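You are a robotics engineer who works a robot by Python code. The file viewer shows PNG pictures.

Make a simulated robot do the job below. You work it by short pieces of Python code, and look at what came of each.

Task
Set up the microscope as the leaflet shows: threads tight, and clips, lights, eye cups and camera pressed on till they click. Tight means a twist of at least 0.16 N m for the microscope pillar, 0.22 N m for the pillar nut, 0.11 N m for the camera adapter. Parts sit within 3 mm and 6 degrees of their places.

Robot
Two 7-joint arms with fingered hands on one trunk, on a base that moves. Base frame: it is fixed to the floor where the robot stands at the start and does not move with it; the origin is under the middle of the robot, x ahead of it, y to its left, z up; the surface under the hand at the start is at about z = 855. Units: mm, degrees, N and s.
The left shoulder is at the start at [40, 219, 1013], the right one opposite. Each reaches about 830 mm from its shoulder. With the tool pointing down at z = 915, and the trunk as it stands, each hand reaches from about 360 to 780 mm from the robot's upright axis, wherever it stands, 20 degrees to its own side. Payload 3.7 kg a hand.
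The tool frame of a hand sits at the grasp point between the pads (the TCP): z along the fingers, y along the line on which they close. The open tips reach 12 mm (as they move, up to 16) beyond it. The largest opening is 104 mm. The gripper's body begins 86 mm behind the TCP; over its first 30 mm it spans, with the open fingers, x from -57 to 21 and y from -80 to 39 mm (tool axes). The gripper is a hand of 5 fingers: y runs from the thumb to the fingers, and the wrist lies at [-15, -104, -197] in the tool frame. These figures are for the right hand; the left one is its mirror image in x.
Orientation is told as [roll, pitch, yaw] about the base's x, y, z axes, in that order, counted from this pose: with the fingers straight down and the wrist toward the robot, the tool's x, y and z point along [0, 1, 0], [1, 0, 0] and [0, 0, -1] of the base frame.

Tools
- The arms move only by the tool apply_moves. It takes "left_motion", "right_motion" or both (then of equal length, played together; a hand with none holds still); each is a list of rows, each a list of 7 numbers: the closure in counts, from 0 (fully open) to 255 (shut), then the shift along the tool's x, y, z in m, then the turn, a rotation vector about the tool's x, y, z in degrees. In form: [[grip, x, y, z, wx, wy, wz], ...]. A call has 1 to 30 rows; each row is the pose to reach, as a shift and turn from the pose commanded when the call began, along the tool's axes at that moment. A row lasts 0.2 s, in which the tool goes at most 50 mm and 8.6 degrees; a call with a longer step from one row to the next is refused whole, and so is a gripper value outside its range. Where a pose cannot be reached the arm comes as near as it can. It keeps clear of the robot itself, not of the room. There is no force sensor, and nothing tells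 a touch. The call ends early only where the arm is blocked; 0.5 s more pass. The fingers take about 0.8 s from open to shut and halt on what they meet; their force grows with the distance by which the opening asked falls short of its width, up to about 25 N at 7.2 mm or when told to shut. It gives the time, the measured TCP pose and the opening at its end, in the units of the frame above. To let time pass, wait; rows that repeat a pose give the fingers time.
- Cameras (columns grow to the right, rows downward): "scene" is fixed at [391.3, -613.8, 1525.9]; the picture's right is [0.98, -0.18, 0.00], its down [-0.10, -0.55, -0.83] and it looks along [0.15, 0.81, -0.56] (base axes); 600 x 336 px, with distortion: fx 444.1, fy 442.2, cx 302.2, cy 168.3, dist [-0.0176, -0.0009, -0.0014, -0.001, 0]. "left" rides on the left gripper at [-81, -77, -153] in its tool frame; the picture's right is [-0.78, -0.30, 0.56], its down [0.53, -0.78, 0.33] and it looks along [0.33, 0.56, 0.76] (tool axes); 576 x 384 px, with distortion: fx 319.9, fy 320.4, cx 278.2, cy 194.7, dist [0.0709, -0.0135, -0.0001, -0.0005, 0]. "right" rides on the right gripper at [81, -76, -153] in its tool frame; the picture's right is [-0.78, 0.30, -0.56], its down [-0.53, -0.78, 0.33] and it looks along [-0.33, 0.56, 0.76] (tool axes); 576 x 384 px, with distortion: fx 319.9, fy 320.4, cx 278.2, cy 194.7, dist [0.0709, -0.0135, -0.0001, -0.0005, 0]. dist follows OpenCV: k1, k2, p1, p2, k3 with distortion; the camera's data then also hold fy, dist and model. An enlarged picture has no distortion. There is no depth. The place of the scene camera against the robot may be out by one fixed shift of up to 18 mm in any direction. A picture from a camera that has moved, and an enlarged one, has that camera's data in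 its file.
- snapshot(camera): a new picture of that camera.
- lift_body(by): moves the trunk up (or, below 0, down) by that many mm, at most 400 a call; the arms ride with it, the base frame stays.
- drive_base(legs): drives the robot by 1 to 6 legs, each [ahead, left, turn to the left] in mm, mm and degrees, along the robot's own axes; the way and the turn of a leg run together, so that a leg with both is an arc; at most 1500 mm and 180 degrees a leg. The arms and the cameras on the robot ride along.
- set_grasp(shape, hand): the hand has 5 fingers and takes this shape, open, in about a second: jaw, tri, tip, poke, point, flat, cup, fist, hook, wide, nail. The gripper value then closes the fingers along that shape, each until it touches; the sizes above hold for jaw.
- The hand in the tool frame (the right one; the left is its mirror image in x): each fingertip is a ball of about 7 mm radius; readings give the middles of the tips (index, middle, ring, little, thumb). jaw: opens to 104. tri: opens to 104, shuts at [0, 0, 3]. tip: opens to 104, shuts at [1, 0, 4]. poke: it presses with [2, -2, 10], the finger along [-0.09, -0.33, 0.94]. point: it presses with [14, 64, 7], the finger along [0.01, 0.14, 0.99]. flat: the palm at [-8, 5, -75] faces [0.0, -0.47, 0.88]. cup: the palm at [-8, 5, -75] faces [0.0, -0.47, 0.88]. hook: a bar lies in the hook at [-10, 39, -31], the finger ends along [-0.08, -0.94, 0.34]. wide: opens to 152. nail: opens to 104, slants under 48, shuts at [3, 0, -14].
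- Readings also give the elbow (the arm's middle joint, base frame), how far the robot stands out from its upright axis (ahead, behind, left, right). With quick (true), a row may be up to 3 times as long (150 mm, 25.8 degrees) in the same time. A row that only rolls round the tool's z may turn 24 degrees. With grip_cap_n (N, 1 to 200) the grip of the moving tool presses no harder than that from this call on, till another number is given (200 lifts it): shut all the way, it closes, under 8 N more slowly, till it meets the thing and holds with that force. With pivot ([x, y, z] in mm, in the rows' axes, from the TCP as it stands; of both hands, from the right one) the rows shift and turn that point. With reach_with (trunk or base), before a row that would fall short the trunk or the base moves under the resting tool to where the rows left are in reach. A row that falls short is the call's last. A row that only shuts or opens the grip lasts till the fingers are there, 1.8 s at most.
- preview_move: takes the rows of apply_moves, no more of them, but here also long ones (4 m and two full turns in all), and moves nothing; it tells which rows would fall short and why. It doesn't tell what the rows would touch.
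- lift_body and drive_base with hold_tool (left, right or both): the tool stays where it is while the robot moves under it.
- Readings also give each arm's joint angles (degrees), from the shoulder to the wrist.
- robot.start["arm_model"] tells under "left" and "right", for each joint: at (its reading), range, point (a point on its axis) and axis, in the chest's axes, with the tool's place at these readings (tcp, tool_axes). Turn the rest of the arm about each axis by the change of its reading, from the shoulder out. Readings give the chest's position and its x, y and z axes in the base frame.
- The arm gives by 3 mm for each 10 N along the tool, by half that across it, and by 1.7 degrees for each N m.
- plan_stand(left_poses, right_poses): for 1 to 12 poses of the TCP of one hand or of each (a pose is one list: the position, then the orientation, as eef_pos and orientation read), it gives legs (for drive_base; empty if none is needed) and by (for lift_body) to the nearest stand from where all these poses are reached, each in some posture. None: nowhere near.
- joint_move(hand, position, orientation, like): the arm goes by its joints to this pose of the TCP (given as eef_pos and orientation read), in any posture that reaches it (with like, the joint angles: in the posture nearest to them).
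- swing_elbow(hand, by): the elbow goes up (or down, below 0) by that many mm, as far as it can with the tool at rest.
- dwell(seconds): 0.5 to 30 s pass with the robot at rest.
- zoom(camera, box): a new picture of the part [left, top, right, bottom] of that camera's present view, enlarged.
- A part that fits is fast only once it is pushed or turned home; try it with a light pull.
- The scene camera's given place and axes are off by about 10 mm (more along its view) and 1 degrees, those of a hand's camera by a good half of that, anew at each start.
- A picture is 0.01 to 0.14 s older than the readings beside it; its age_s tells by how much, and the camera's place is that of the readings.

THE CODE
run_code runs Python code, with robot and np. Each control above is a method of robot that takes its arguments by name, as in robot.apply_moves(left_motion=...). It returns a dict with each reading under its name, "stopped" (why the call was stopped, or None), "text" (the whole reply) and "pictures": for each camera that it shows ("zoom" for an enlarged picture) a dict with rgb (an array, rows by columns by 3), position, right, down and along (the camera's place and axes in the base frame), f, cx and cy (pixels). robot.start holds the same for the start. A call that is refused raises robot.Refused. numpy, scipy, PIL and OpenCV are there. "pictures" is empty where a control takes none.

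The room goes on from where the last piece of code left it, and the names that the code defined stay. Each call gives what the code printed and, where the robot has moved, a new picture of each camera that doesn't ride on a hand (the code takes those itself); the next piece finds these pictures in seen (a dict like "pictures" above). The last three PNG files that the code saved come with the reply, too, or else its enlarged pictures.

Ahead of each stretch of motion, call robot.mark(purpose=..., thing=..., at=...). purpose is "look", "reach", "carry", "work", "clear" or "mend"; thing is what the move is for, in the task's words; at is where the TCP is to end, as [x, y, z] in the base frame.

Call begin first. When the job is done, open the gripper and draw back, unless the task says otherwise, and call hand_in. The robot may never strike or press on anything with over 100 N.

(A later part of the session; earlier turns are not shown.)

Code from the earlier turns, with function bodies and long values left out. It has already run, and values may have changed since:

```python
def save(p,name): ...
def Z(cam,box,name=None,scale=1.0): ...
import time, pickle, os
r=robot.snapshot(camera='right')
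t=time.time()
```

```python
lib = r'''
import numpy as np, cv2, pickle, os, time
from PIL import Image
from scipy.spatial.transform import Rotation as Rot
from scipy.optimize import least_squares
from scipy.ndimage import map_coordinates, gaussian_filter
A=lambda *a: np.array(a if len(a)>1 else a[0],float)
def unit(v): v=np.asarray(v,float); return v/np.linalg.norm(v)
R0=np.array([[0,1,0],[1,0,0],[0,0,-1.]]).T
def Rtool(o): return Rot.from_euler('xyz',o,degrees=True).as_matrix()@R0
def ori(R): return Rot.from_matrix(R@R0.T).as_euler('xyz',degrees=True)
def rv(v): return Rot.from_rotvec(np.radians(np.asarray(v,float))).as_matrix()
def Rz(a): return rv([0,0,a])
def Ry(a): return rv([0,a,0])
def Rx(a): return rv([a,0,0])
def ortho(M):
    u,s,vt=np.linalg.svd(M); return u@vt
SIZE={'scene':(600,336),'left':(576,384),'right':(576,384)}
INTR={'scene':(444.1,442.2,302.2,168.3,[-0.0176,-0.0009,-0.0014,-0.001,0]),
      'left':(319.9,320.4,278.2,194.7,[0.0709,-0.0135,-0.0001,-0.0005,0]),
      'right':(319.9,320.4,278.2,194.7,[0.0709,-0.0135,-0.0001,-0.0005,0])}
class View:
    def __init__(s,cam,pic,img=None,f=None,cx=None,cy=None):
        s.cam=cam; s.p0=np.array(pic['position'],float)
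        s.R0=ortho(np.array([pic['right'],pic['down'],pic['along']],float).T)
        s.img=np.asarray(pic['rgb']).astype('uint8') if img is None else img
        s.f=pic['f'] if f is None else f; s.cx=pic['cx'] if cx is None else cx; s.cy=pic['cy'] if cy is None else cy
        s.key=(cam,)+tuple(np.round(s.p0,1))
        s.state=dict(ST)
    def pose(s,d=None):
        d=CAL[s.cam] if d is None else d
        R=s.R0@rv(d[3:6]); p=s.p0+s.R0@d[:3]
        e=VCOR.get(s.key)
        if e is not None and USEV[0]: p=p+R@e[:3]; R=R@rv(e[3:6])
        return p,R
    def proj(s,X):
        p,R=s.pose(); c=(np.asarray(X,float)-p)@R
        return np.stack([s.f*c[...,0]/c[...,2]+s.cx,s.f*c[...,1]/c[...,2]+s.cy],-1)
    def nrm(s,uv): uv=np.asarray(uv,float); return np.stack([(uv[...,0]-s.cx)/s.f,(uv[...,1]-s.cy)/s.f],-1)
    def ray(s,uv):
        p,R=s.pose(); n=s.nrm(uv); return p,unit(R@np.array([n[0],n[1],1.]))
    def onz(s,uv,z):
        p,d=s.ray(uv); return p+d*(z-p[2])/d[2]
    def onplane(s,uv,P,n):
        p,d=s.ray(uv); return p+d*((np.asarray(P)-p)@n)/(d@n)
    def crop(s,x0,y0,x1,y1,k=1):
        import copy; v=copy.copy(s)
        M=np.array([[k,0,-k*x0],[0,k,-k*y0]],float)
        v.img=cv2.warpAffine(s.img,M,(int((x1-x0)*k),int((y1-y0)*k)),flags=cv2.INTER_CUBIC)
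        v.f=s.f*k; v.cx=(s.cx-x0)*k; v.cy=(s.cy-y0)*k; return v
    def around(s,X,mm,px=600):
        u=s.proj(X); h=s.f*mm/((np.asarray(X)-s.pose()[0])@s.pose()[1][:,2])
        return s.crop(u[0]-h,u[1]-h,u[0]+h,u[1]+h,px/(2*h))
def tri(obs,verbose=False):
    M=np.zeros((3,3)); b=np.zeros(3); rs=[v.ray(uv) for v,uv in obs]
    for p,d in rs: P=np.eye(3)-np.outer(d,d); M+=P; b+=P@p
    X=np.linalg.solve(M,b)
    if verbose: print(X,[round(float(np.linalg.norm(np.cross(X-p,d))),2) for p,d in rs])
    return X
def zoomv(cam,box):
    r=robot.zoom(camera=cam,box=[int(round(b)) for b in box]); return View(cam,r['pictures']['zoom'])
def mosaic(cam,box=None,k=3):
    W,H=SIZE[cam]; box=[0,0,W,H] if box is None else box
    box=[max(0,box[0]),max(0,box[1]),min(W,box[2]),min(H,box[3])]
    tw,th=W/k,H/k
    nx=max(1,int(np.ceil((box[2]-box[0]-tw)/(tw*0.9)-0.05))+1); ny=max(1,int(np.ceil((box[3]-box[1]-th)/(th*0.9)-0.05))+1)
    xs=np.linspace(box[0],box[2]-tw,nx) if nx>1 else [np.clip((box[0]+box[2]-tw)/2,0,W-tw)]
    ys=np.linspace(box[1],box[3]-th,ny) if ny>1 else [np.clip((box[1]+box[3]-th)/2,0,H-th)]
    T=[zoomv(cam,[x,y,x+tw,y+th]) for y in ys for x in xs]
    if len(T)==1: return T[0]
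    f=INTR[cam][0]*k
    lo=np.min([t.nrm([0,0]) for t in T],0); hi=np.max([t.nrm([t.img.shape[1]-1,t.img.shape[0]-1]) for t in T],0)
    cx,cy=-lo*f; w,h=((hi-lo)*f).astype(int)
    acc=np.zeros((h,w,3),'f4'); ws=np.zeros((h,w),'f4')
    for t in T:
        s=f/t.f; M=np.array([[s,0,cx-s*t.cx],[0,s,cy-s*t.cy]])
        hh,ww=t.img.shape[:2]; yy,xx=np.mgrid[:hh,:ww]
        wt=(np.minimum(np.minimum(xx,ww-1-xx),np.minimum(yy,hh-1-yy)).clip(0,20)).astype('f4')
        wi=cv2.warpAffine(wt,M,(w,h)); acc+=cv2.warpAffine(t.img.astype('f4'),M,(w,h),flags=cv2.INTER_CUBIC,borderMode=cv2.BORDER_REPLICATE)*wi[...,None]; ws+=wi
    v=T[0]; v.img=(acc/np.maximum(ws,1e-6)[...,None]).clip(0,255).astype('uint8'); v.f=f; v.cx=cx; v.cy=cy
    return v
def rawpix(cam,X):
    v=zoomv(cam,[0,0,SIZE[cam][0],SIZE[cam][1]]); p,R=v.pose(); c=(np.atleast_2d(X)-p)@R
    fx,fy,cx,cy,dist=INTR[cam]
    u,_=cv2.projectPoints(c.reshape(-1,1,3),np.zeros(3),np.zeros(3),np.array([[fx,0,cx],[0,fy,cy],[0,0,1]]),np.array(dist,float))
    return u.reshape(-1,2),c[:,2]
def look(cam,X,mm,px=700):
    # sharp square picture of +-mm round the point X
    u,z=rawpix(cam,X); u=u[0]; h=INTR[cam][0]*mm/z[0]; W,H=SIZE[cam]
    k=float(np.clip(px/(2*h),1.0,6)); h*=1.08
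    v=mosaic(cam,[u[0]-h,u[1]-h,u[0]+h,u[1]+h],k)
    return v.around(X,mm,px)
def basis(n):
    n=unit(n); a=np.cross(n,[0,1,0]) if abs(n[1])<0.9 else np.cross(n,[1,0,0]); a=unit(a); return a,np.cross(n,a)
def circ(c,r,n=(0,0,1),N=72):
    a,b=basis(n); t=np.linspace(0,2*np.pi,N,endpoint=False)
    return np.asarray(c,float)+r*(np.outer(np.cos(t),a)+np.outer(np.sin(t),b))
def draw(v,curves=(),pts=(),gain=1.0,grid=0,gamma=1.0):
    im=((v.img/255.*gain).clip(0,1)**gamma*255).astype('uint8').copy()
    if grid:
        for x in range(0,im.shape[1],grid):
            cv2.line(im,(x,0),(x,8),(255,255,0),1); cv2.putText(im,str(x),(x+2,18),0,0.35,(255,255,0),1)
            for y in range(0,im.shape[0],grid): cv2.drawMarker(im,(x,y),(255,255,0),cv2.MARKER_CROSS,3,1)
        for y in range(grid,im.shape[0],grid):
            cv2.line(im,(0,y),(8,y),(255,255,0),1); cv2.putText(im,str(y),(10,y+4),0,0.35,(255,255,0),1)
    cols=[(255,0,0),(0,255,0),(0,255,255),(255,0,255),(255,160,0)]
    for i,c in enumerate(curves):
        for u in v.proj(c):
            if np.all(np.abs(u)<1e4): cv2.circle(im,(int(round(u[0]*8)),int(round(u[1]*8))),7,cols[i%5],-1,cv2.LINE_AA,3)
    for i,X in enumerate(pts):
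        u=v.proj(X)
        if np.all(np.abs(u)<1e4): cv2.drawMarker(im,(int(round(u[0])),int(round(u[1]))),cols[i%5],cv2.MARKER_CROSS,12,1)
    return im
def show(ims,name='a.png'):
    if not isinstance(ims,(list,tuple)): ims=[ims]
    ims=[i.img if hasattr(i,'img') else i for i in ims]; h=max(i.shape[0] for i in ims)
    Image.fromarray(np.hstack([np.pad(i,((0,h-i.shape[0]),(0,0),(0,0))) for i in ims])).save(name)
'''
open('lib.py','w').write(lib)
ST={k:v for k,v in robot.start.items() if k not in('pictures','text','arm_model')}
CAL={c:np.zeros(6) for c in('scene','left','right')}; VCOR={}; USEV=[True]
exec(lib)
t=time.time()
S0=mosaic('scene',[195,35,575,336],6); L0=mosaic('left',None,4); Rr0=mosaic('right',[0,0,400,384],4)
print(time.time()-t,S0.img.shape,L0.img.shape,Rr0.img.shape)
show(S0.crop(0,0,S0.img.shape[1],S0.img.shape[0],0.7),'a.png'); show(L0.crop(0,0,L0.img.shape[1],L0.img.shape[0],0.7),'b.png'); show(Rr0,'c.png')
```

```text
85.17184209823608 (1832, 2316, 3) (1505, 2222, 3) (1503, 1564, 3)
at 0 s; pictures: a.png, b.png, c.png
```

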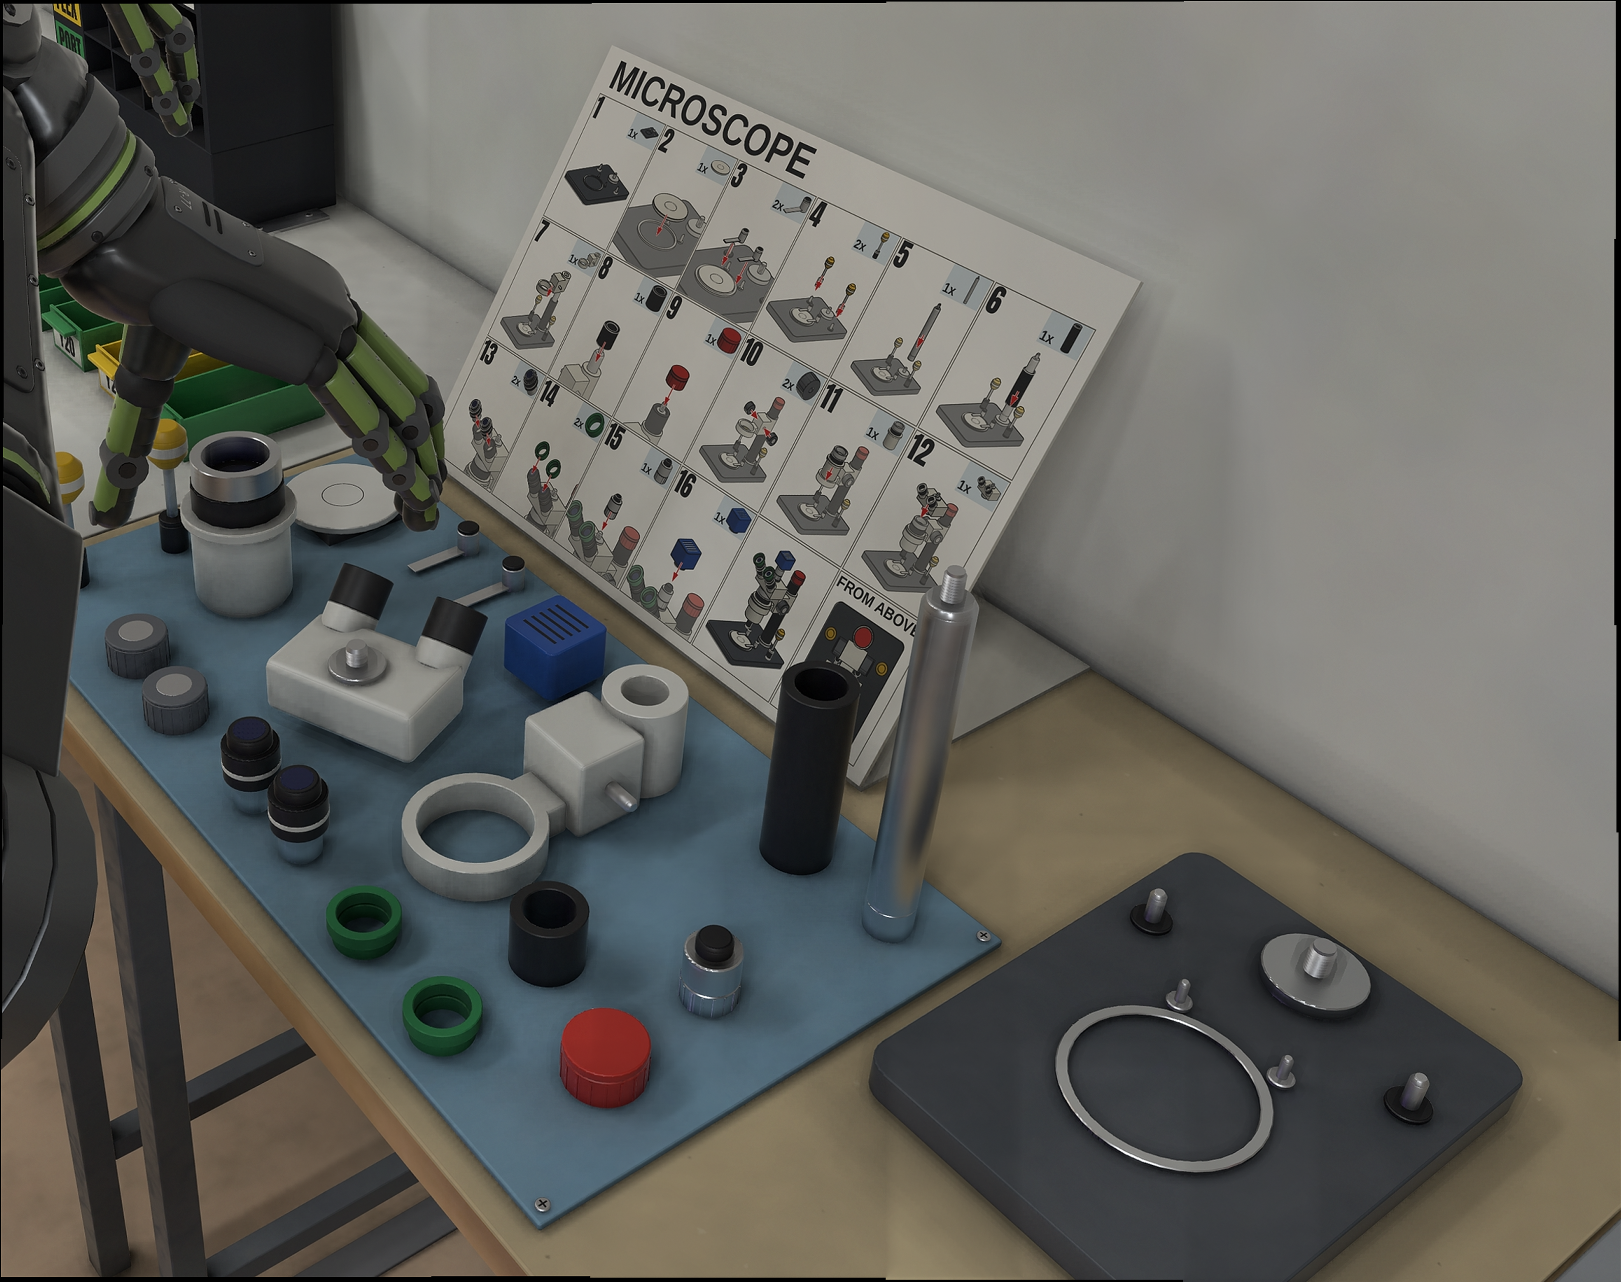

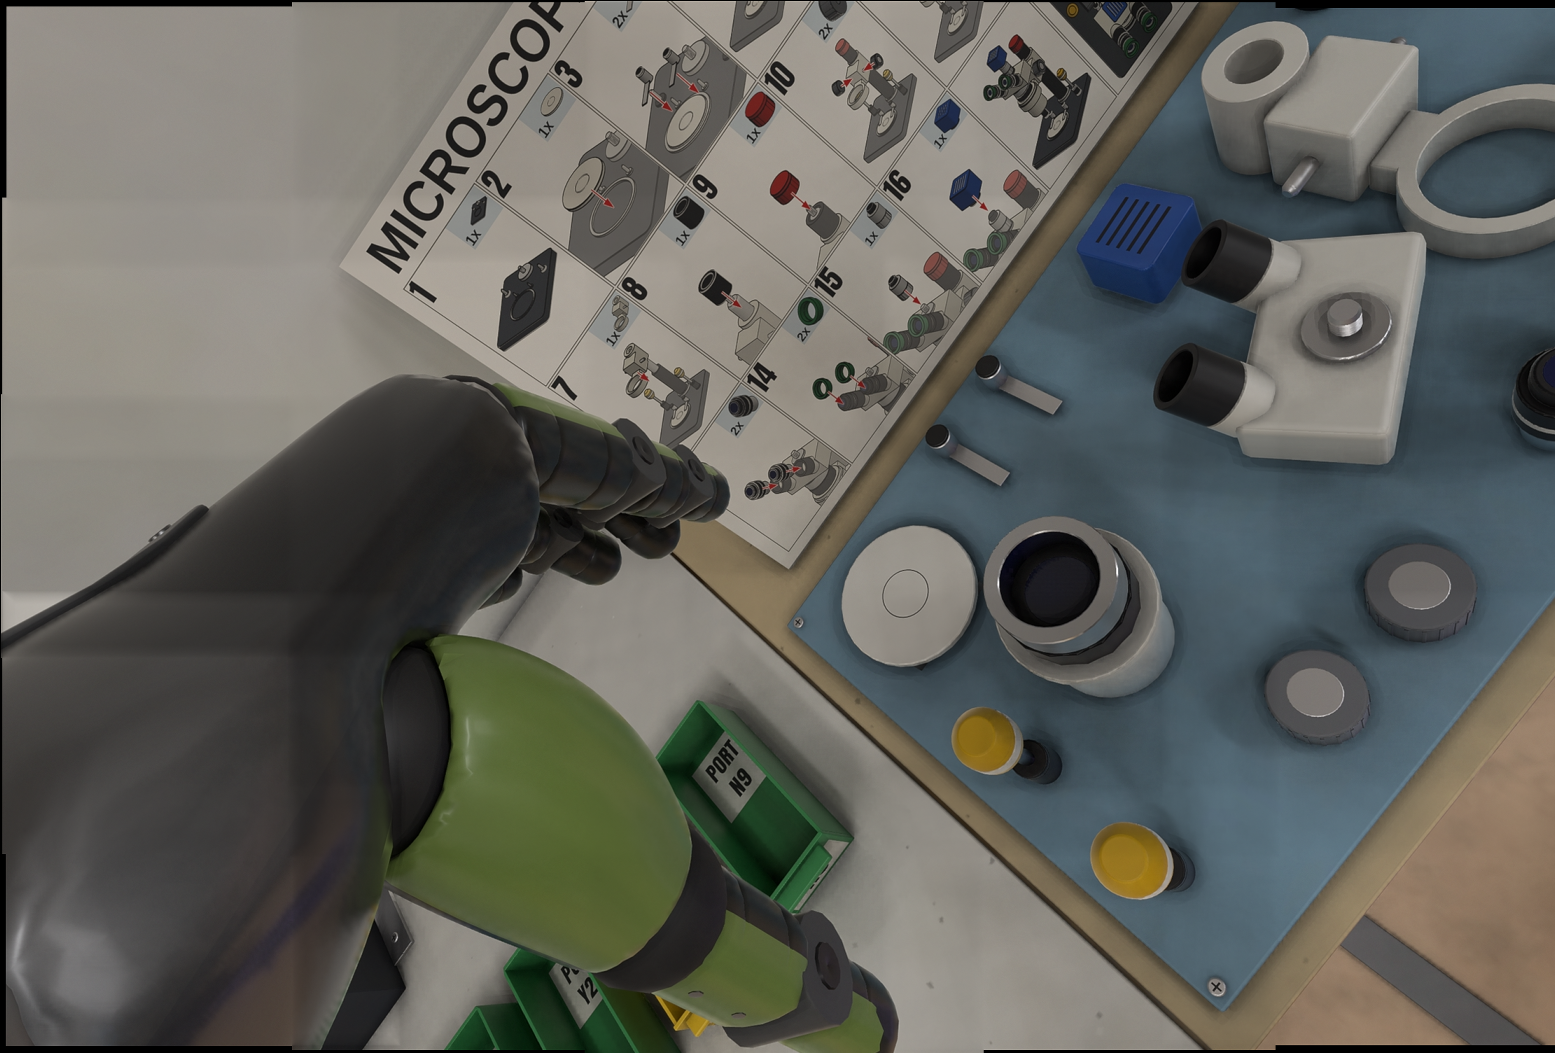

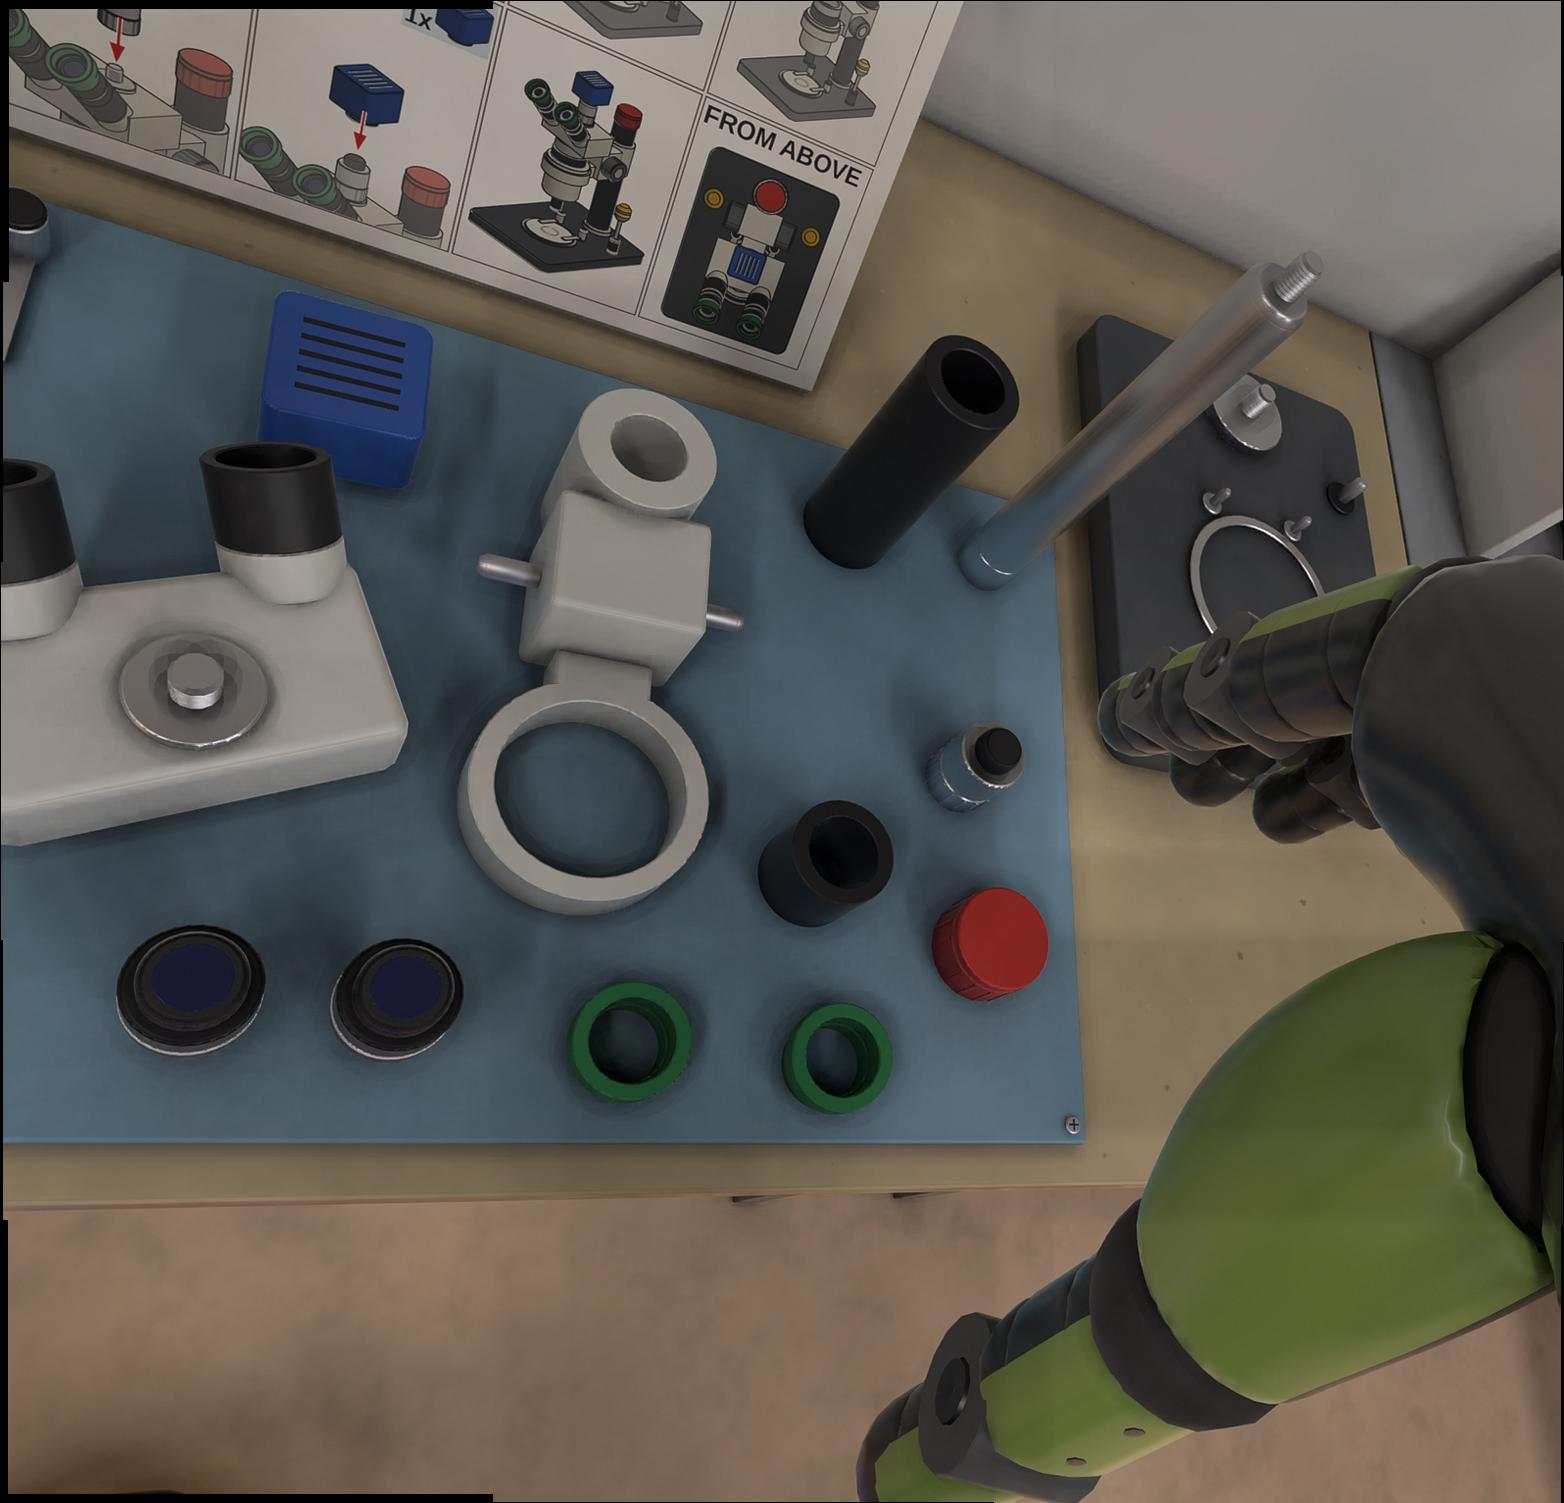

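```python
OBS={}
def addobs(v,d,scale=1.0,sig=1.5):
    for k,uv in d.items(): OBS.setdefault(k,[]).append((v,np.array(uv,float)/scale,sig))
addobs(S0,dict(scrNR=(542,1204),scrFR=(983,936),pil=(955,571),stud=(1324,945),lpR=(1419,1078),cpL=(1186,982),cpR=(1288,1058),hstud=(357,648),adap=(715,937),nut=(606,1043),knA=(136,631),knB=(174,685),cl1=(468,528),cl2=(513,564),plate=(343,495),body=(236,452),sleeve=(645,691),spL=(823,682),spS=(549,907),ey1=(251,728),ey2=(298,777),cup1=(364,911),cup2=(442,1002)),0.7,2)
addobs(L0,dict(hstud=(1344,312),knA=(1315,692),knB=(1419,585),cl1=(937,436),cl2=(987,366),plate=(905,593),body=(1050,579),sleeve=(1252,61)),0.7,2)
addobs(Rr0,dict(scrNR=(1073,1125),pil=(1311,263),stud=(1267,393),lpR=(1360,483),cpL=(1226,491),cpR=(1307,521),hstud=(195,673),adap=(1000,746),nut=(1003,938),sleeve=(649,448),spL=(973,382),spS=(843,851),ey1=(194,976),ey2=(406,986),cup1=(634,1037),cup2=(843,1056)),1,2)
for k,o in OBS.items():
    if len(o)>1: print(k,end=' '); tri([(a,b) for a,b,c in o],True)
# leaflet plane corners
c1=tri([(S0,A(611,46)/.7),(L0,A(339,266)/.7)],True); c2=tri([(S0,A(858,786)/.7),(Rr0,A(811,389))],True)
print(L0.onz(A(789,568)/.7,853), S0.onz(A(1141,281)/.7,c1[2]))
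```

```text
scrNR [ 518.21 -120.89  847.64] [2.47, 2.47]
pil [ 728.86   10.37 1060.27] [3.36, 3.36]
stud [903.49 -76.87 886.43] [1.92, 1.92]
lpR [ 904.78 -151.88  880.47] [1.63, 1.63]
cpL [834.81 -78.26 876.24] [2.33, 2.33]
cpR [ 856.66 -128.59  876.55] [2.22, 2.22]
hstud [485.04 201.95 910.94] [3.88, 1.82, 4.81]
adap [623.8  -18.25 884.66] [3.13, 3.13]
nut [562.1  -56.1  867.16] [2.72, 2.72]
knA [366.58 298.33 871.88] [1.46, 1.46]
knB [385.73 243.26 870.8 ] [1.32, 1.32]
cl1 [582.72 380.43 865.46] [1.87, 1.87]
cl2 [603.46 335.97 864.75] [1.38, 1.38]
plate [508.67 438.83 863.29] [2.01, 2.01]
body [434.95 357.54 951.63] [3.18, 3.18]
sleeve [634.97 148.35 900.89] [3.34, 1.78, 4.78]
spL [700.54  70.48 956.21] [4.38, 4.38]
spS [551.75  18.8  881.56] [3.3, 3.3]
ey1 [421.3  156.13 902.86] [3.63, 3.63]
ey2 [441.47 114.15 901.31] [3.43, 3.43]
cup1 [465.83  48.89 866.23] [2.61, 2.61]
cup2 [492.84 -16.73 865.96] [3.0, 3.0]
[ 716.32  569.82 1111.55] [1.59, 1.59]
[749.59 112.45 846.81] [2.62, 2.62]
[569.46 501.57 853.  ] [ 892.96  174.93 1111.55]
at 0 s; pictures: none, as the robot has not moved
```

```python
lib2=r'''
def rectify(v,O,ex,ey,w,h,res=3):
    P=np.array([O,O+ex*w,O+ex*w+ey*h,O+ey*h]); p,R=v.pose()
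    K=np.array([[v.f,0,v.cx],[0,v.f,v.cy],[0,0,1]])
    H=K@R.T@np.array([ex/res,ey/res,O-p]).T
    im=cv2.warpPerspective(cv2.GaussianBlur(v.img,(0,0),0.6),H,(int(w*res),int(h*res)),flags=cv2.INTER_LINEAR|cv2.WARP_INVERSE_MAP)
    return im,H
def applyH(H,u): q=H@np.array([u[0],u[1],1.]); return q[:2]/q[2]
def leaf_match(v,win=24,search=30,thr=0.85,res=3,sig=1.0):
    im,H=rectify(v,*LEAF,res); g=cv2.cvtColor(im,cv2.COLOR_RGB2GRAY).astype('f4'); g=cv2.GaussianBlur(g,(0,0),1.0)
    src=[];dst=[];ids=[]
    for i,(x,y) in enumerate(LPTS):
        x=int(x);y=int(y); s=win+search
        if x-s<0 or y-s<0 or x+s>=g.shape[1] or y+s>=g.shape[0]: continue
        if g[y-win:y+win+1,x-win:x+win+1].min()<1: continue
        m=cv2.matchTemplate(g[y-s:y+s+1,x-s:x+s+1],LREF[y-win:y+win+1,x-win:x+win+1],cv2.TM_CCOEFF_NORMED)
        _,mx,_,(a,b)=cv2.minMaxLoc(m)
        if mx<thr or a in(0,2*search) or b in(0,2*search): continue
        da=0.5*(m[b,a-1]-m[b,a+1])/(m[b,a-1]-2*m[b,a]+m[b,a+1]); db=0.5*(m[b-1,a]-m[b+1,a])/(m[b-1,a]-2*m[b,a]+m[b+1,a])
        src.append((x,y)); dst.append((x+a+da-search,y+b+db-search)); ids.append(i)
    if len(src)<6: return 0
    Hh,inl=cv2.findHomography(np.array(src,'f4'),np.array(dst,'f4'),cv2.RANSAC,1.0)
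    n=0
    for i,d,k in zip(ids,dst,inl.ravel()):
        if k:
            OBS['L%d'%i]=[o for o in OBS.get('L%d'%i,[]) if o[0] is not v]+[(v,applyH(H,d),sig)]; n+=1
    return n
PTS={}
def BA(extra=None,vs=(0.3,0.06),verbose=True):
    from scipy.sparse import lil_matrix
    names=[k for k,o in OBS.items() if len({a.key for a,_,_ in o})>1]
    keys=sorted({a.key for k in names for a,_,_ in OBS[k] if a.cam!='scene'})
    cams=['scene','left','right']; ki={k:i for i,k in enumerate(keys)}
    X0=np.array([tri([(a,b) for a,b,_ in OBS[k]]) for k in names])
    ob=[(i,a,b,s) for i,k in enumerate(names) for a,b,s in OBS[k]]
    pi=np.array([o[0] for o in ob]); ci=np.array([cams.index(o[1].cam) for o in ob]); vi=np.array([ki.get(o[1].key,-1) for o in ob])
    Rn=np.array([o[1].R0 for o in ob]); pn=np.array([o[1].p0 for o in ob]); nn=np.array([o[1].nrm(o[2]) for o in ob]); w=np.array([o[1].f/o[3] for o in ob])
    nk=len(keys); ni={k:i for i,k in enumerate(names)}
    pri=np.array([[12,12,15,.8,.8,.8],[3.5,3.5,4.5,.45,.45,.45],[3.5,3.5,4.5,.45,.45,.45]])
    def un(x): return x[:18].reshape(3,6),x[18:18+6*nk].reshape(nk,6),x[18+6*nk:].reshape(-1,3)
    def rep(x):
        C,E,X=un(x); E=np.vstack([E,np.zeros(6)])
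        c=np.einsum('ni,nij->nj',X[pi]-pn,Rn)-C[ci,:3]
        c=np.einsum('ni,nij->nj',c,Rot.from_rotvec(np.radians(C[:,3:])).as_matrix()[ci])-E[vi,:3]
        c=np.einsum('ni,nij->nj',c,Rot.from_rotvec(np.radians(E[:,3:])).as_matrix()[vi])
        return (c[:,:2]/c[:,2:]-nn)*w[:,None]
    def res(x):
        C,E,X=un(x); r=rep(x); r=r/np.sqrt(np.sqrt(1+(r**2).sum(1,keepdims=True)/4))
        out=[r.ravel(),(C/pri).ravel(),(E/np.array([vs[0]]*3+[vs[1]]*3)).ravel()]
        if extra: out.append(np.atleast_1d(extra(lambda k:X[ni[k]],C)))
        return np.concatenate(out)
    x=np.concatenate([np.array([CAL[c] for c in cams]).ravel(),np.array([VCOR.get(k,np.zeros(6)) for k in keys]).ravel(),X0.ravel()])
    for it in range(8):
        r=res(x); J=np.array([(res(x+np.eye(1,len(x),j)[0]*1e-4)-r)/1e-4 for j in range(len(x))]).T
        Hs=J.T@J; dx=-np.linalg.solve(Hs+1e-9*np.eye(len(x)),J.T@r); x=x+dx
        if np.abs(dx).max()<0.02: break
    C,E,X=un(x); cov=np.sqrt(np.diag(np.linalg.inv(Hs)))
    for c,d in zip(cams,C): CAL[c]=d.copy()
    for k,e in zip(keys,E): VCOR[k]=e.copy()
    for k,p in zip(names,X): PTS[k]=p.copy()
    if verbose:
        r=rep(x); print('rms',np.sqrt((r**2).mean()),'n',len(r),'it',it)
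        for i,c in enumerate(cams): print(c,C[i],'+-',cov[6*i:6*i+6])
        for k,e in zip(keys,E): print(k[0],np.array(k[1:]),e)
        print('big',[(names[pi[j]],ob[j][1].cam,np.round(r[j],1).tolist()) for j in np.where(np.abs(r).max(1)>2.5)[0]])
'''
open('lib2.py','w').write(lib2); exec(lib2)
c3=tri([(S0,A(1141,281)/.7),(S0,A(1141,281)/.7+1e-3)]) if False else S0.onz(A(1141,281)/.7,c1[2])
ex=unit(c3-c1); ey=c2-c3; ey=unit(ey-ex*(ey@ex))
LEAF=(c1,ex,ey,np.linalg.norm(c3-c1),np.linalg.norm(c2-c3)); print(LEAF)
ims=[rectify(v,*LEAF,3)[0] for v in (S0,L0,Rr0)]
show(ims[0],'a.png'); show(ims[1],'b.png')
g=cv2.GaussianBlur(cv2.cvtColor(ims[0],cv2.COLOR_RGB2GRAY).astype('f4'),(0,0),1.0); LREF=g
LPTS=cv2.goodFeaturesToTrack(g,110,0.02,60,blockSize=15).reshape(-1,2)
for v in (S0,L0,Rr0): print(leaf_match(v,search=45,thr=0.75))
```

```text
(array([ 716.32,  569.82, 1111.55]), array([ 0.41, -0.91,  0.  ]), array([-0.46, -0.21, -0.86]), np.float64(432.5999608995392), np.float64(307.4809885313973))
84
53
10
at 0 s; pictures: a.png, b.png
```

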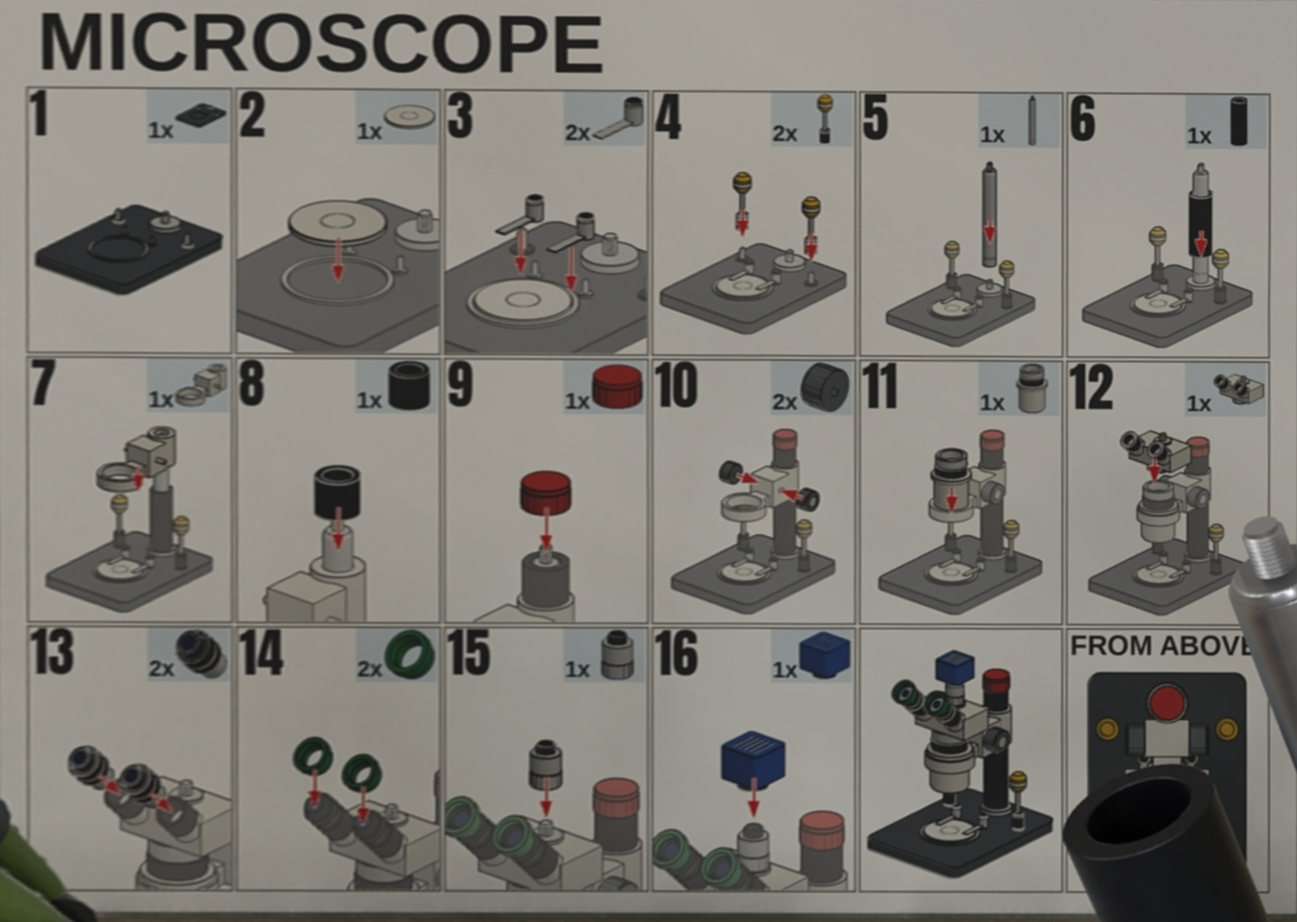

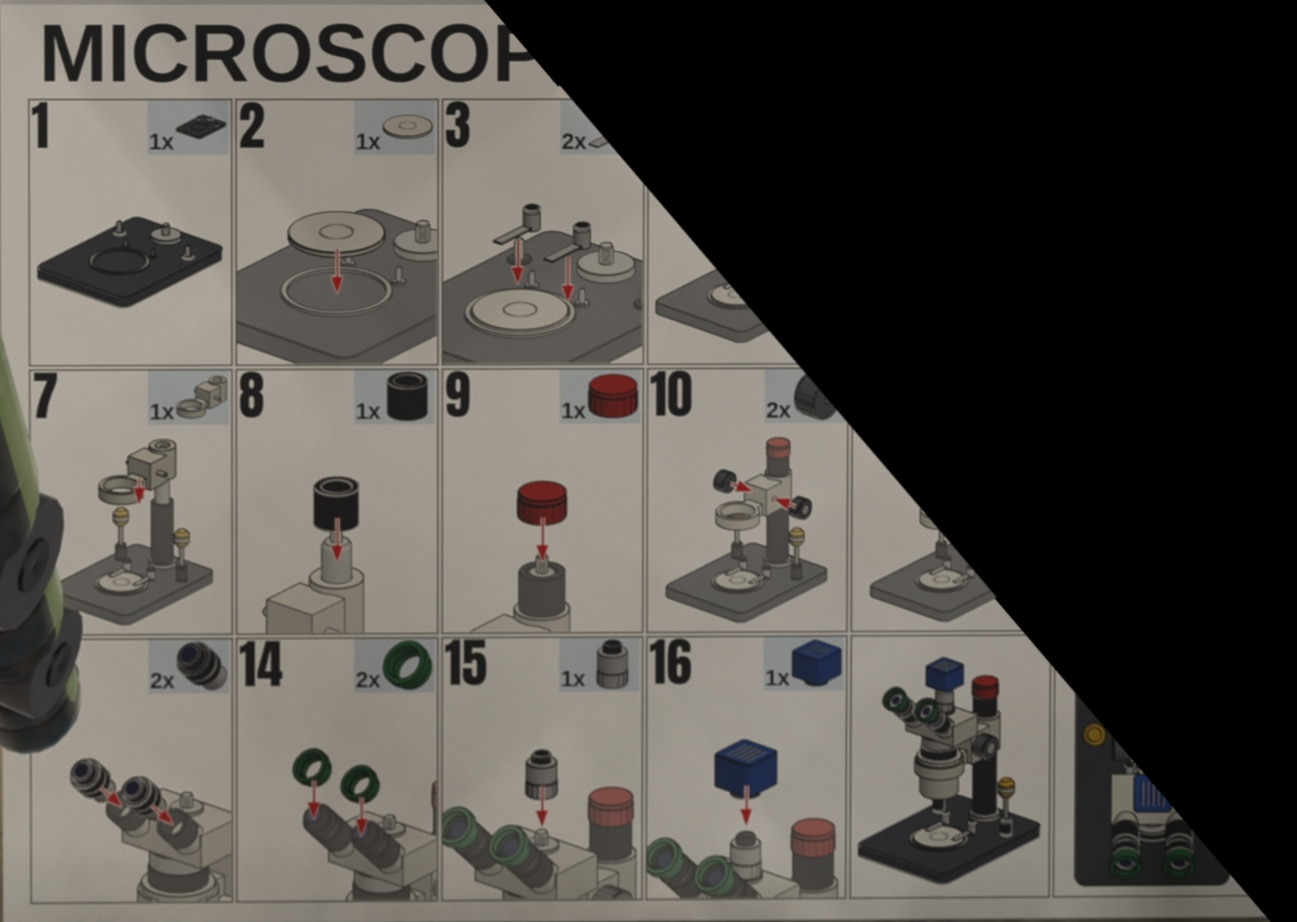

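```python
def extra(P,C):
    return [(P('knA')[2]-P('knB')[2])/.3,(P('cl1')[2]-P('cl2')[2])/.3,(P('cpL')[2]-P('cpR')[2])/.3,(P('ey1')[2]-P('ey2')[2])/.4,(P('cup1')[2]-P('cup2')[2])/.4]
BA(extra)
for k,p in PTS.items():
    if k[0]!='L': print(k,p)
z=PTS['scrNR'][2]
print(S0.onz(A(983,936)/.7,z),L0.onz(A(1216,987)/.7,z),L0.onz(A(798,622)/.7,z))
im,H=rectify(S0,A(1100,600,z),A(0,-1,0),A(-1,0,0),1000,900,1.2)
show(im,'a.png')
```

```text
rms 0.18552526732454847 n 167 it 7
scene [-6.51  4.47  1.36 -0.09  0.15 -0.56] +- [ 6.01  6.15 11.67  0.3   0.31  0.31]
left [ 0.89  1.27  0.23 -0.03  0.24  0.01] +- [2.96 2.94 3.18 0.3  0.32 0.28]
right [ 1.27 -1.83 -0.13  0.05 -0.31  0.09] +- [2.83 2.72 3.17 0.32 0.3  0.28]
left [ 280.2  317.6 1299.5] [ 0.01  0.01  0.   -0.    0.    0.  ]
right [ 348.3  119.4 1278. ] [ 0.01 -0.01 -0.    0.   -0.01  0.  ]
big []
scrNR [ 518.83 -121.41  841.94]
pil [ 726.62   11.56 1058.89]
stud [904.02 -74.9  883.94]
lpR [ 905.79 -150.02  877.58]
cpL [835.4  -76.63 873.47]
cpR [ 857.7  -126.8   873.48]
hstud [484.2  201.72 906.84]
adap [624.32 -17.52 880.29]
nut [562.71 -55.95 861.9 ]
knA [364.12 296.44 864.09]
knB [383.38 240.69 864.08]
cl1 [580.14 378.6  860.7 ]
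cl2 [600.75 333.89 860.69]
plate [506.33 437.61 857.21]
body [432.09 356.17 945.05]
sleeve [633.67 147.98 898.76]
spL [699.79  71.58 953.83]
spS [552.3   19.39 876.04]
ey1 [420.99 159.01 892.87]
ey2 [441.46 115.79 892.86]
cup1 [466.14  49.47 859.1 ]
cup2 [493.37 -16.67 859.17]
[771.73  -4.3  841.94] [281.39 394.85 841.94] [536.12 511.26 841.94]
at 0 s; pictures: a.png
```

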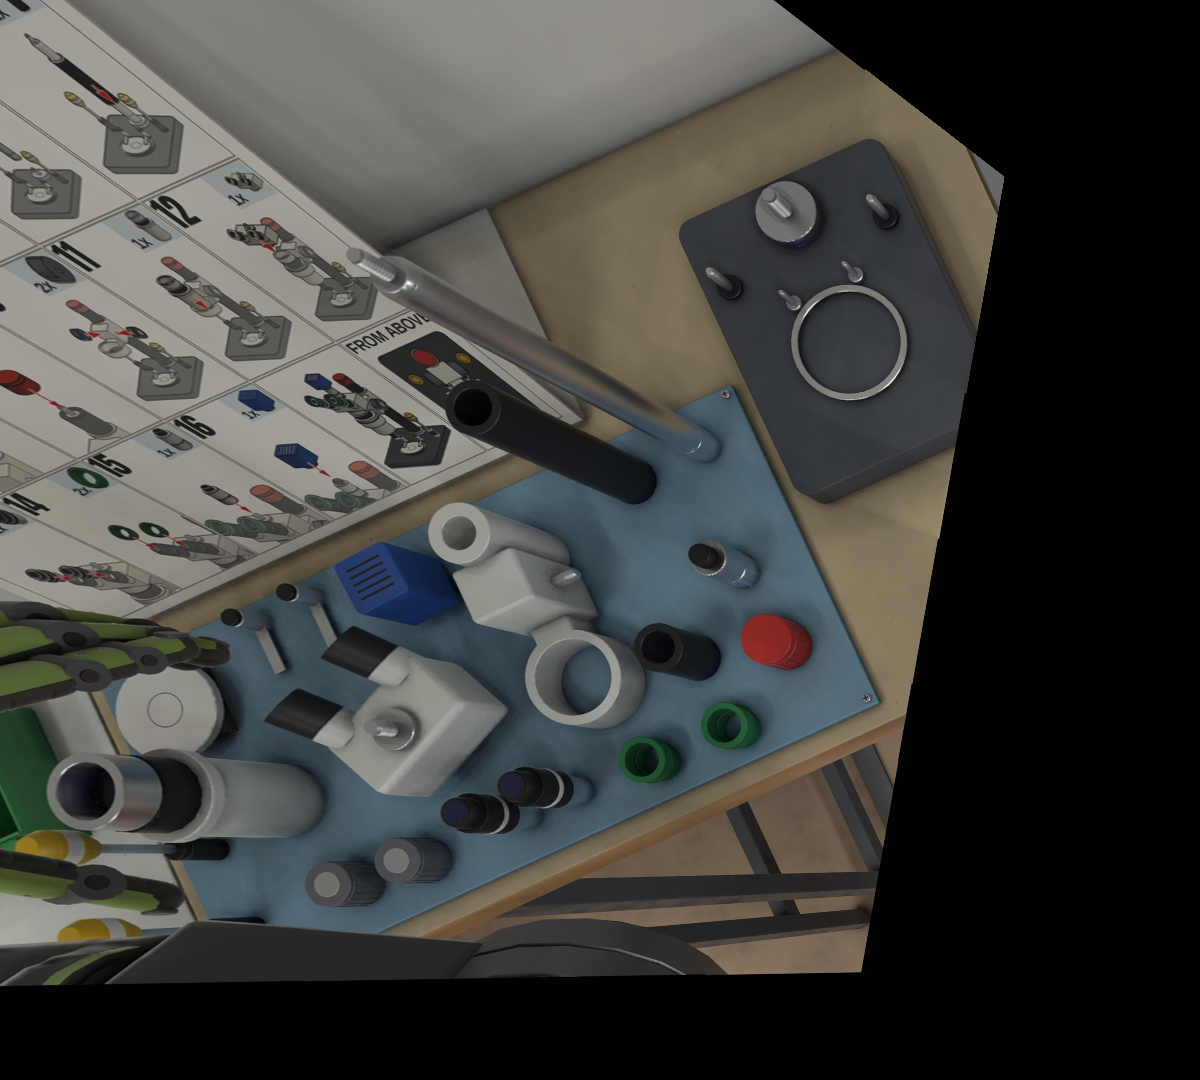

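```python
Rr0b=mosaic('right',[288,0,576,260],3); show(Rr0b,'a.png')
Sf=mosaic('scene',None,2); show(Sf,'b.png')
v=zoomv('right',[0,290,140,384]); show(v,'c.png'); Rbase=v
TH=24.85; RT=Rz(TH)
def T2B(u,v,z): return RT@A(u,v,z)
def B2T(p): return RT.T@A(p)
for k,p in PTS.items():
    if k[0]!='L': print(k,B2T(p))
```

```text
scrNR [ 419.77 -328.2   841.94]
pil [ 664.2  -294.87 1058.89]
stud [ 788.84 -447.88  883.94]
lpR [ 758.88 -516.78  877.58]
cpL [ 725.85 -420.61  873.47]
cpR [ 724.99 -475.5   873.48]
hstud [524.14 -20.44 906.84]
adap [ 559.15 -278.27  880.29]
nut [ 487.09 -287.25  861.9 ]
knA [454.99 115.97 864.09]
knB [449.03  57.3  864.08]
cl1 [685.53  99.75 860.7 ]
cl2 [685.44  50.51 860.69]
plate [643.35 184.31 857.21]
body [541.76 141.61 945.05]
sleeve [ 637.19 -132.01  898.76]
spL [ 665.08 -229.13  953.83]
spS [ 509.31 -214.5   876.04]
ey1 [448.83 -32.63 892.87]
ey2 [449.25 -80.46 892.86]
cup1 [ 443.77 -151.01  859.1 ]
cup2 [ 440.69 -222.46  859.17]
at 0 s; pictures: a.png, b.png, c.png
```

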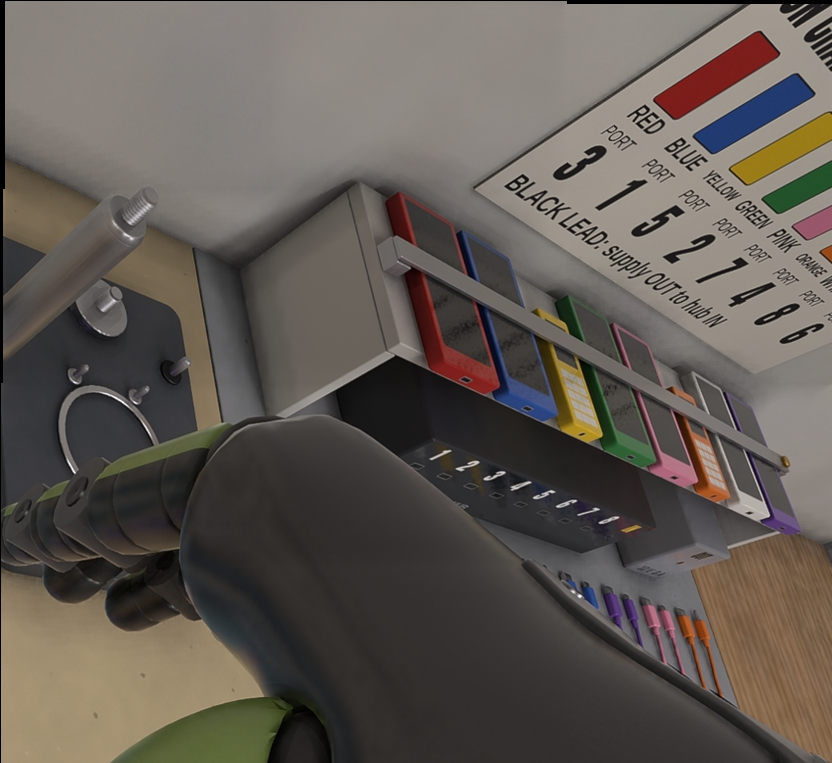

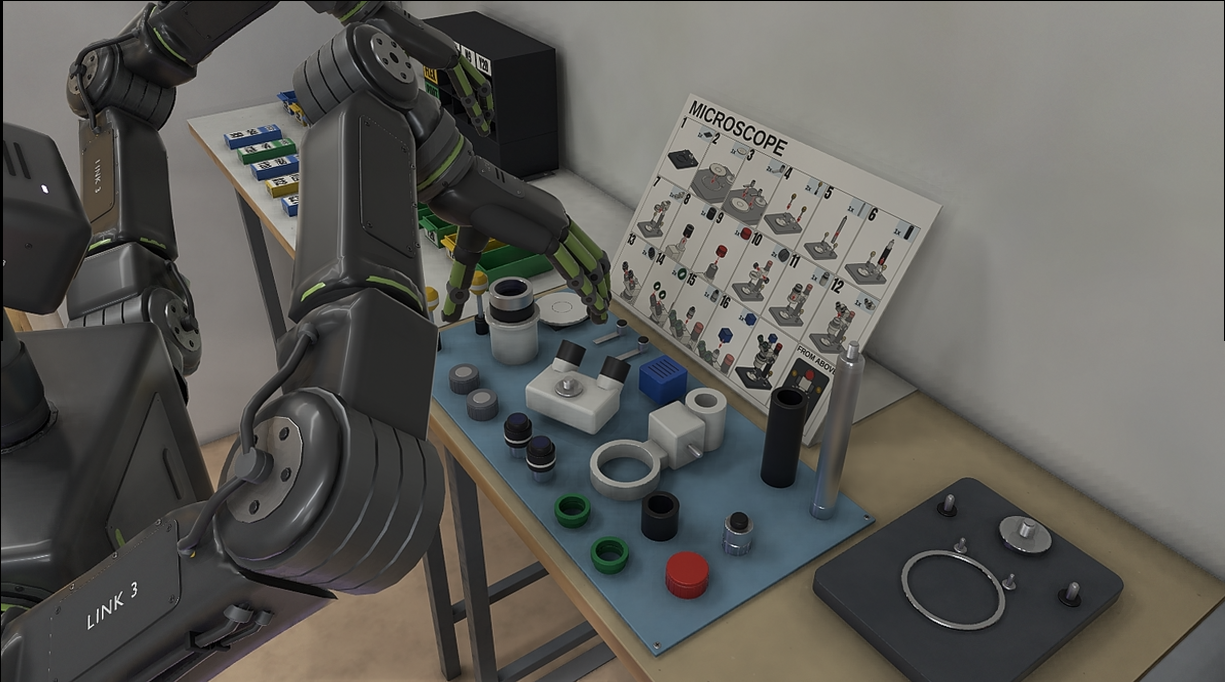

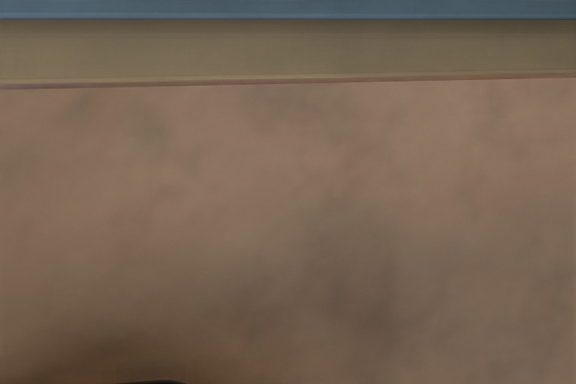

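```python
zt=838
for nm,v,uv,z in [('tbl right back',Rr0b,(193,249),zt),('tbl right',Rr0b,(221,420),zt),('rack back',Rr0b,(241,268),zt),('rack front',Rr0b,(268,415),zt),('nb far edge',Rr0b,(690,570),zt),('nb far edge2',Rr0b,(735,700),zt),('front edge',Rr0,(700,1196),zt),('front edge',Rr0,(100,1206),zt),('wall',Rr0,(1100,215),zt),('leg',Sf,(452,680),0),('leftnb',Sf,(188,120),zt),('base',Rbase,(150,381),100),('base',Rbase,(150,381),250)]:
    print(nm,B2T(v.onz(uv,z)),v.onz(uv,z))
P=Rr0b.onz((241,268),zt)
for uv in [(360,182),(390,352),(395,195),(470,385)]: print('rack',B2T(Rr0b.onplane(uv,P,RT@A(0,1,0))))
lib3=r'''
AM=robot.start['arm_model']
def fk(h,q,full=False):
    m=AM[h]; R=np.eye(3); t=np.zeros(3); pts=[]; ax=[]
    for i in range(7):
        a=unit(m['axis'][i]); p=np.array(m['point'][i]); pts.append(R@p+t); ax.append(R@a)
        Ri=rv(a*(q[i]-m['at'][i])); t=t+R@(p-Ri@p); R=R@Ri
    P=R@np.array(m['tcp'])+t; Rt=R@ortho(np.array(m['tool_axes']).T)
    return (P,Rt,np.array(pts),np.array(ax)) if full else (P,Rt)
def ik(h,P,R,q0,it=60,margin=2,pull=0.0):
    q=np.array(q0,float); rg=np.array(AM[h]['range']); lo=rg[:,0]+margin; hi=rg[:,1]-margin; q=np.clip(q,lo,hi); mid=(lo+hi)/2
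    for k in range(it):
        p,Rt,pts,ax=fk(h,q,True)
        e=np.r_[P-p,200*Rot.from_matrix(R@Rt.T).as_rotvec()]
        if np.linalg.norm(e)<0.3 and (pull==0 or k>15): break
        J=np.vstack([np.cross(ax,p-pts).T,200*ax.T]); free=np.ones(7)
        for _ in range(3):
            Jf=J*free; Ji=Jf.T@np.linalg.inv(Jf@Jf.T+100*np.eye(6)); d=np.degrees(Ji@e)
            if pull and k<it-10: d=d+(np.eye(7)-Ji@Jf)@(free*(-pull*((q-mid)/(hi-mid))**3*10))
            bad=((q<=lo)&(d<0))|((q>=hi)&(d>0))
            if not (bad&(free>0)).any(): break
            free[bad]=0
        d*=min(1,20/max(np.abs(d).max(),1e-9)); q=np.clip(q+d,lo,hi)
    p,Rt,pts,ax=fk(h,q,True)
    return q,np.linalg.norm(np.r_[P-p,200*Rot.from_matrix(R@Rt.T).as_rotvec()]),pts
def chestT(u,v,hd,z):
    Rc=Rz(hd); return T2B(u,v,0)+Rc@A(8.7,-6.5,z),Rc
def ikT(h,stand,P,R,q0,**k):
    c,Rc=chestT(*stand); q,e,pts=ik(h,Rc.T@(P-c),Rc.T@R,q0,**k); return q,e,pts@Rc.T+c
'''
open('lib3.py','w').write(lib3); exec(lib3)
for h in('left','right'):
    p,R,pts,ax=fk(h,AM[h]['at'],True); print(h,(pts-p)@R,ax@R)
```

```text
tbl right back [ 923.35 -597.28  838.  ] [1088.86 -153.95  838.  ]
tbl right [ 751.45 -594.84  838.  ] [ 931.85 -223.97  838.  ]
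rack back [ 927.72 -659.38  838.  ] [1118.92 -208.46  838.  ]
rack front [ 773.39 -656.85  838.  ] [ 977.82 -271.03  838.  ]
nb far edge [  769.68 -1473.38   838.  ] [ 1317.6  -1013.51   838.  ]
nb far edge2 [  596.65 -1469.06   838.  ] [ 1158.77 -1082.31   838.  ]
front edge [ 396.78 -181.53  838.  ] [436.33   2.02 838.  ]
front edge [397.85 -21.14 838.  ] [369.9  148.01 838.  ]
wall [ 917.36 -382.64  838.  ] [993.22  38.3  838.  ]
leg [450.18 319.16   0.  ] [274.37 478.79   0.  ]
leftnb [ 403.8  1288.05  838.  ] [-174.89 1338.48  838.  ]
base [263.1  -52.43 100.  ] [260.77  62.99 100.  ]
base [276.42 -50.69 250.  ] [272.12  70.17 250.  ]
rack [ 924.25 -659.38  963.46]
rack [ 768.39 -659.38  952.64]
rack [ 891.6  -659.38  987.36]
rack [ 711.57 -659.38 1001.91]
left [[-256.19 -308.04  132.17]
 [-187.58 -308.16  131.88]
 [-106.04 -322.68   85.  ]
 [  80.55 -340.43  -35.65]
 [  70.88 -265.78  -94.88]
 [  15.05 -104.36 -197.24]
 [  15.01  -71.35 -153.32]] [[-1.    0.    0.01]
 [ 0.    0.96 -0.3 ]
 [-0.86  0.15  0.49]
 [ 0.48  0.58  0.66]
 [ 0.28 -0.81  0.51]
 [-0.96 -0.22  0.17]
 [-0.   -0.6  -0.8 ]]
right [[-194.93 -376.06  114.24]
 [-263.43 -376.04  114.65]
 [-274.47 -299.21   59.54]
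 [-281.34 -121.76  -75.18]
 [-199.08 -105.13 -121.59]
 [ -14.97 -104.46 -197.19]
 [ -14.94  -71.37 -153.33]] [[-1.    0.    0.01]
 [ 0.    0.58  0.81]
 [-0.12  0.81 -0.58]
 [-0.31 -0.58 -0.75]
 [ 0.93  0.   -0.38]
 [ 0.24 -0.77  0.58]
 [ 0.    0.6   0.8 ]]
at 0 s; pictures: none, as the robot has not moved
```

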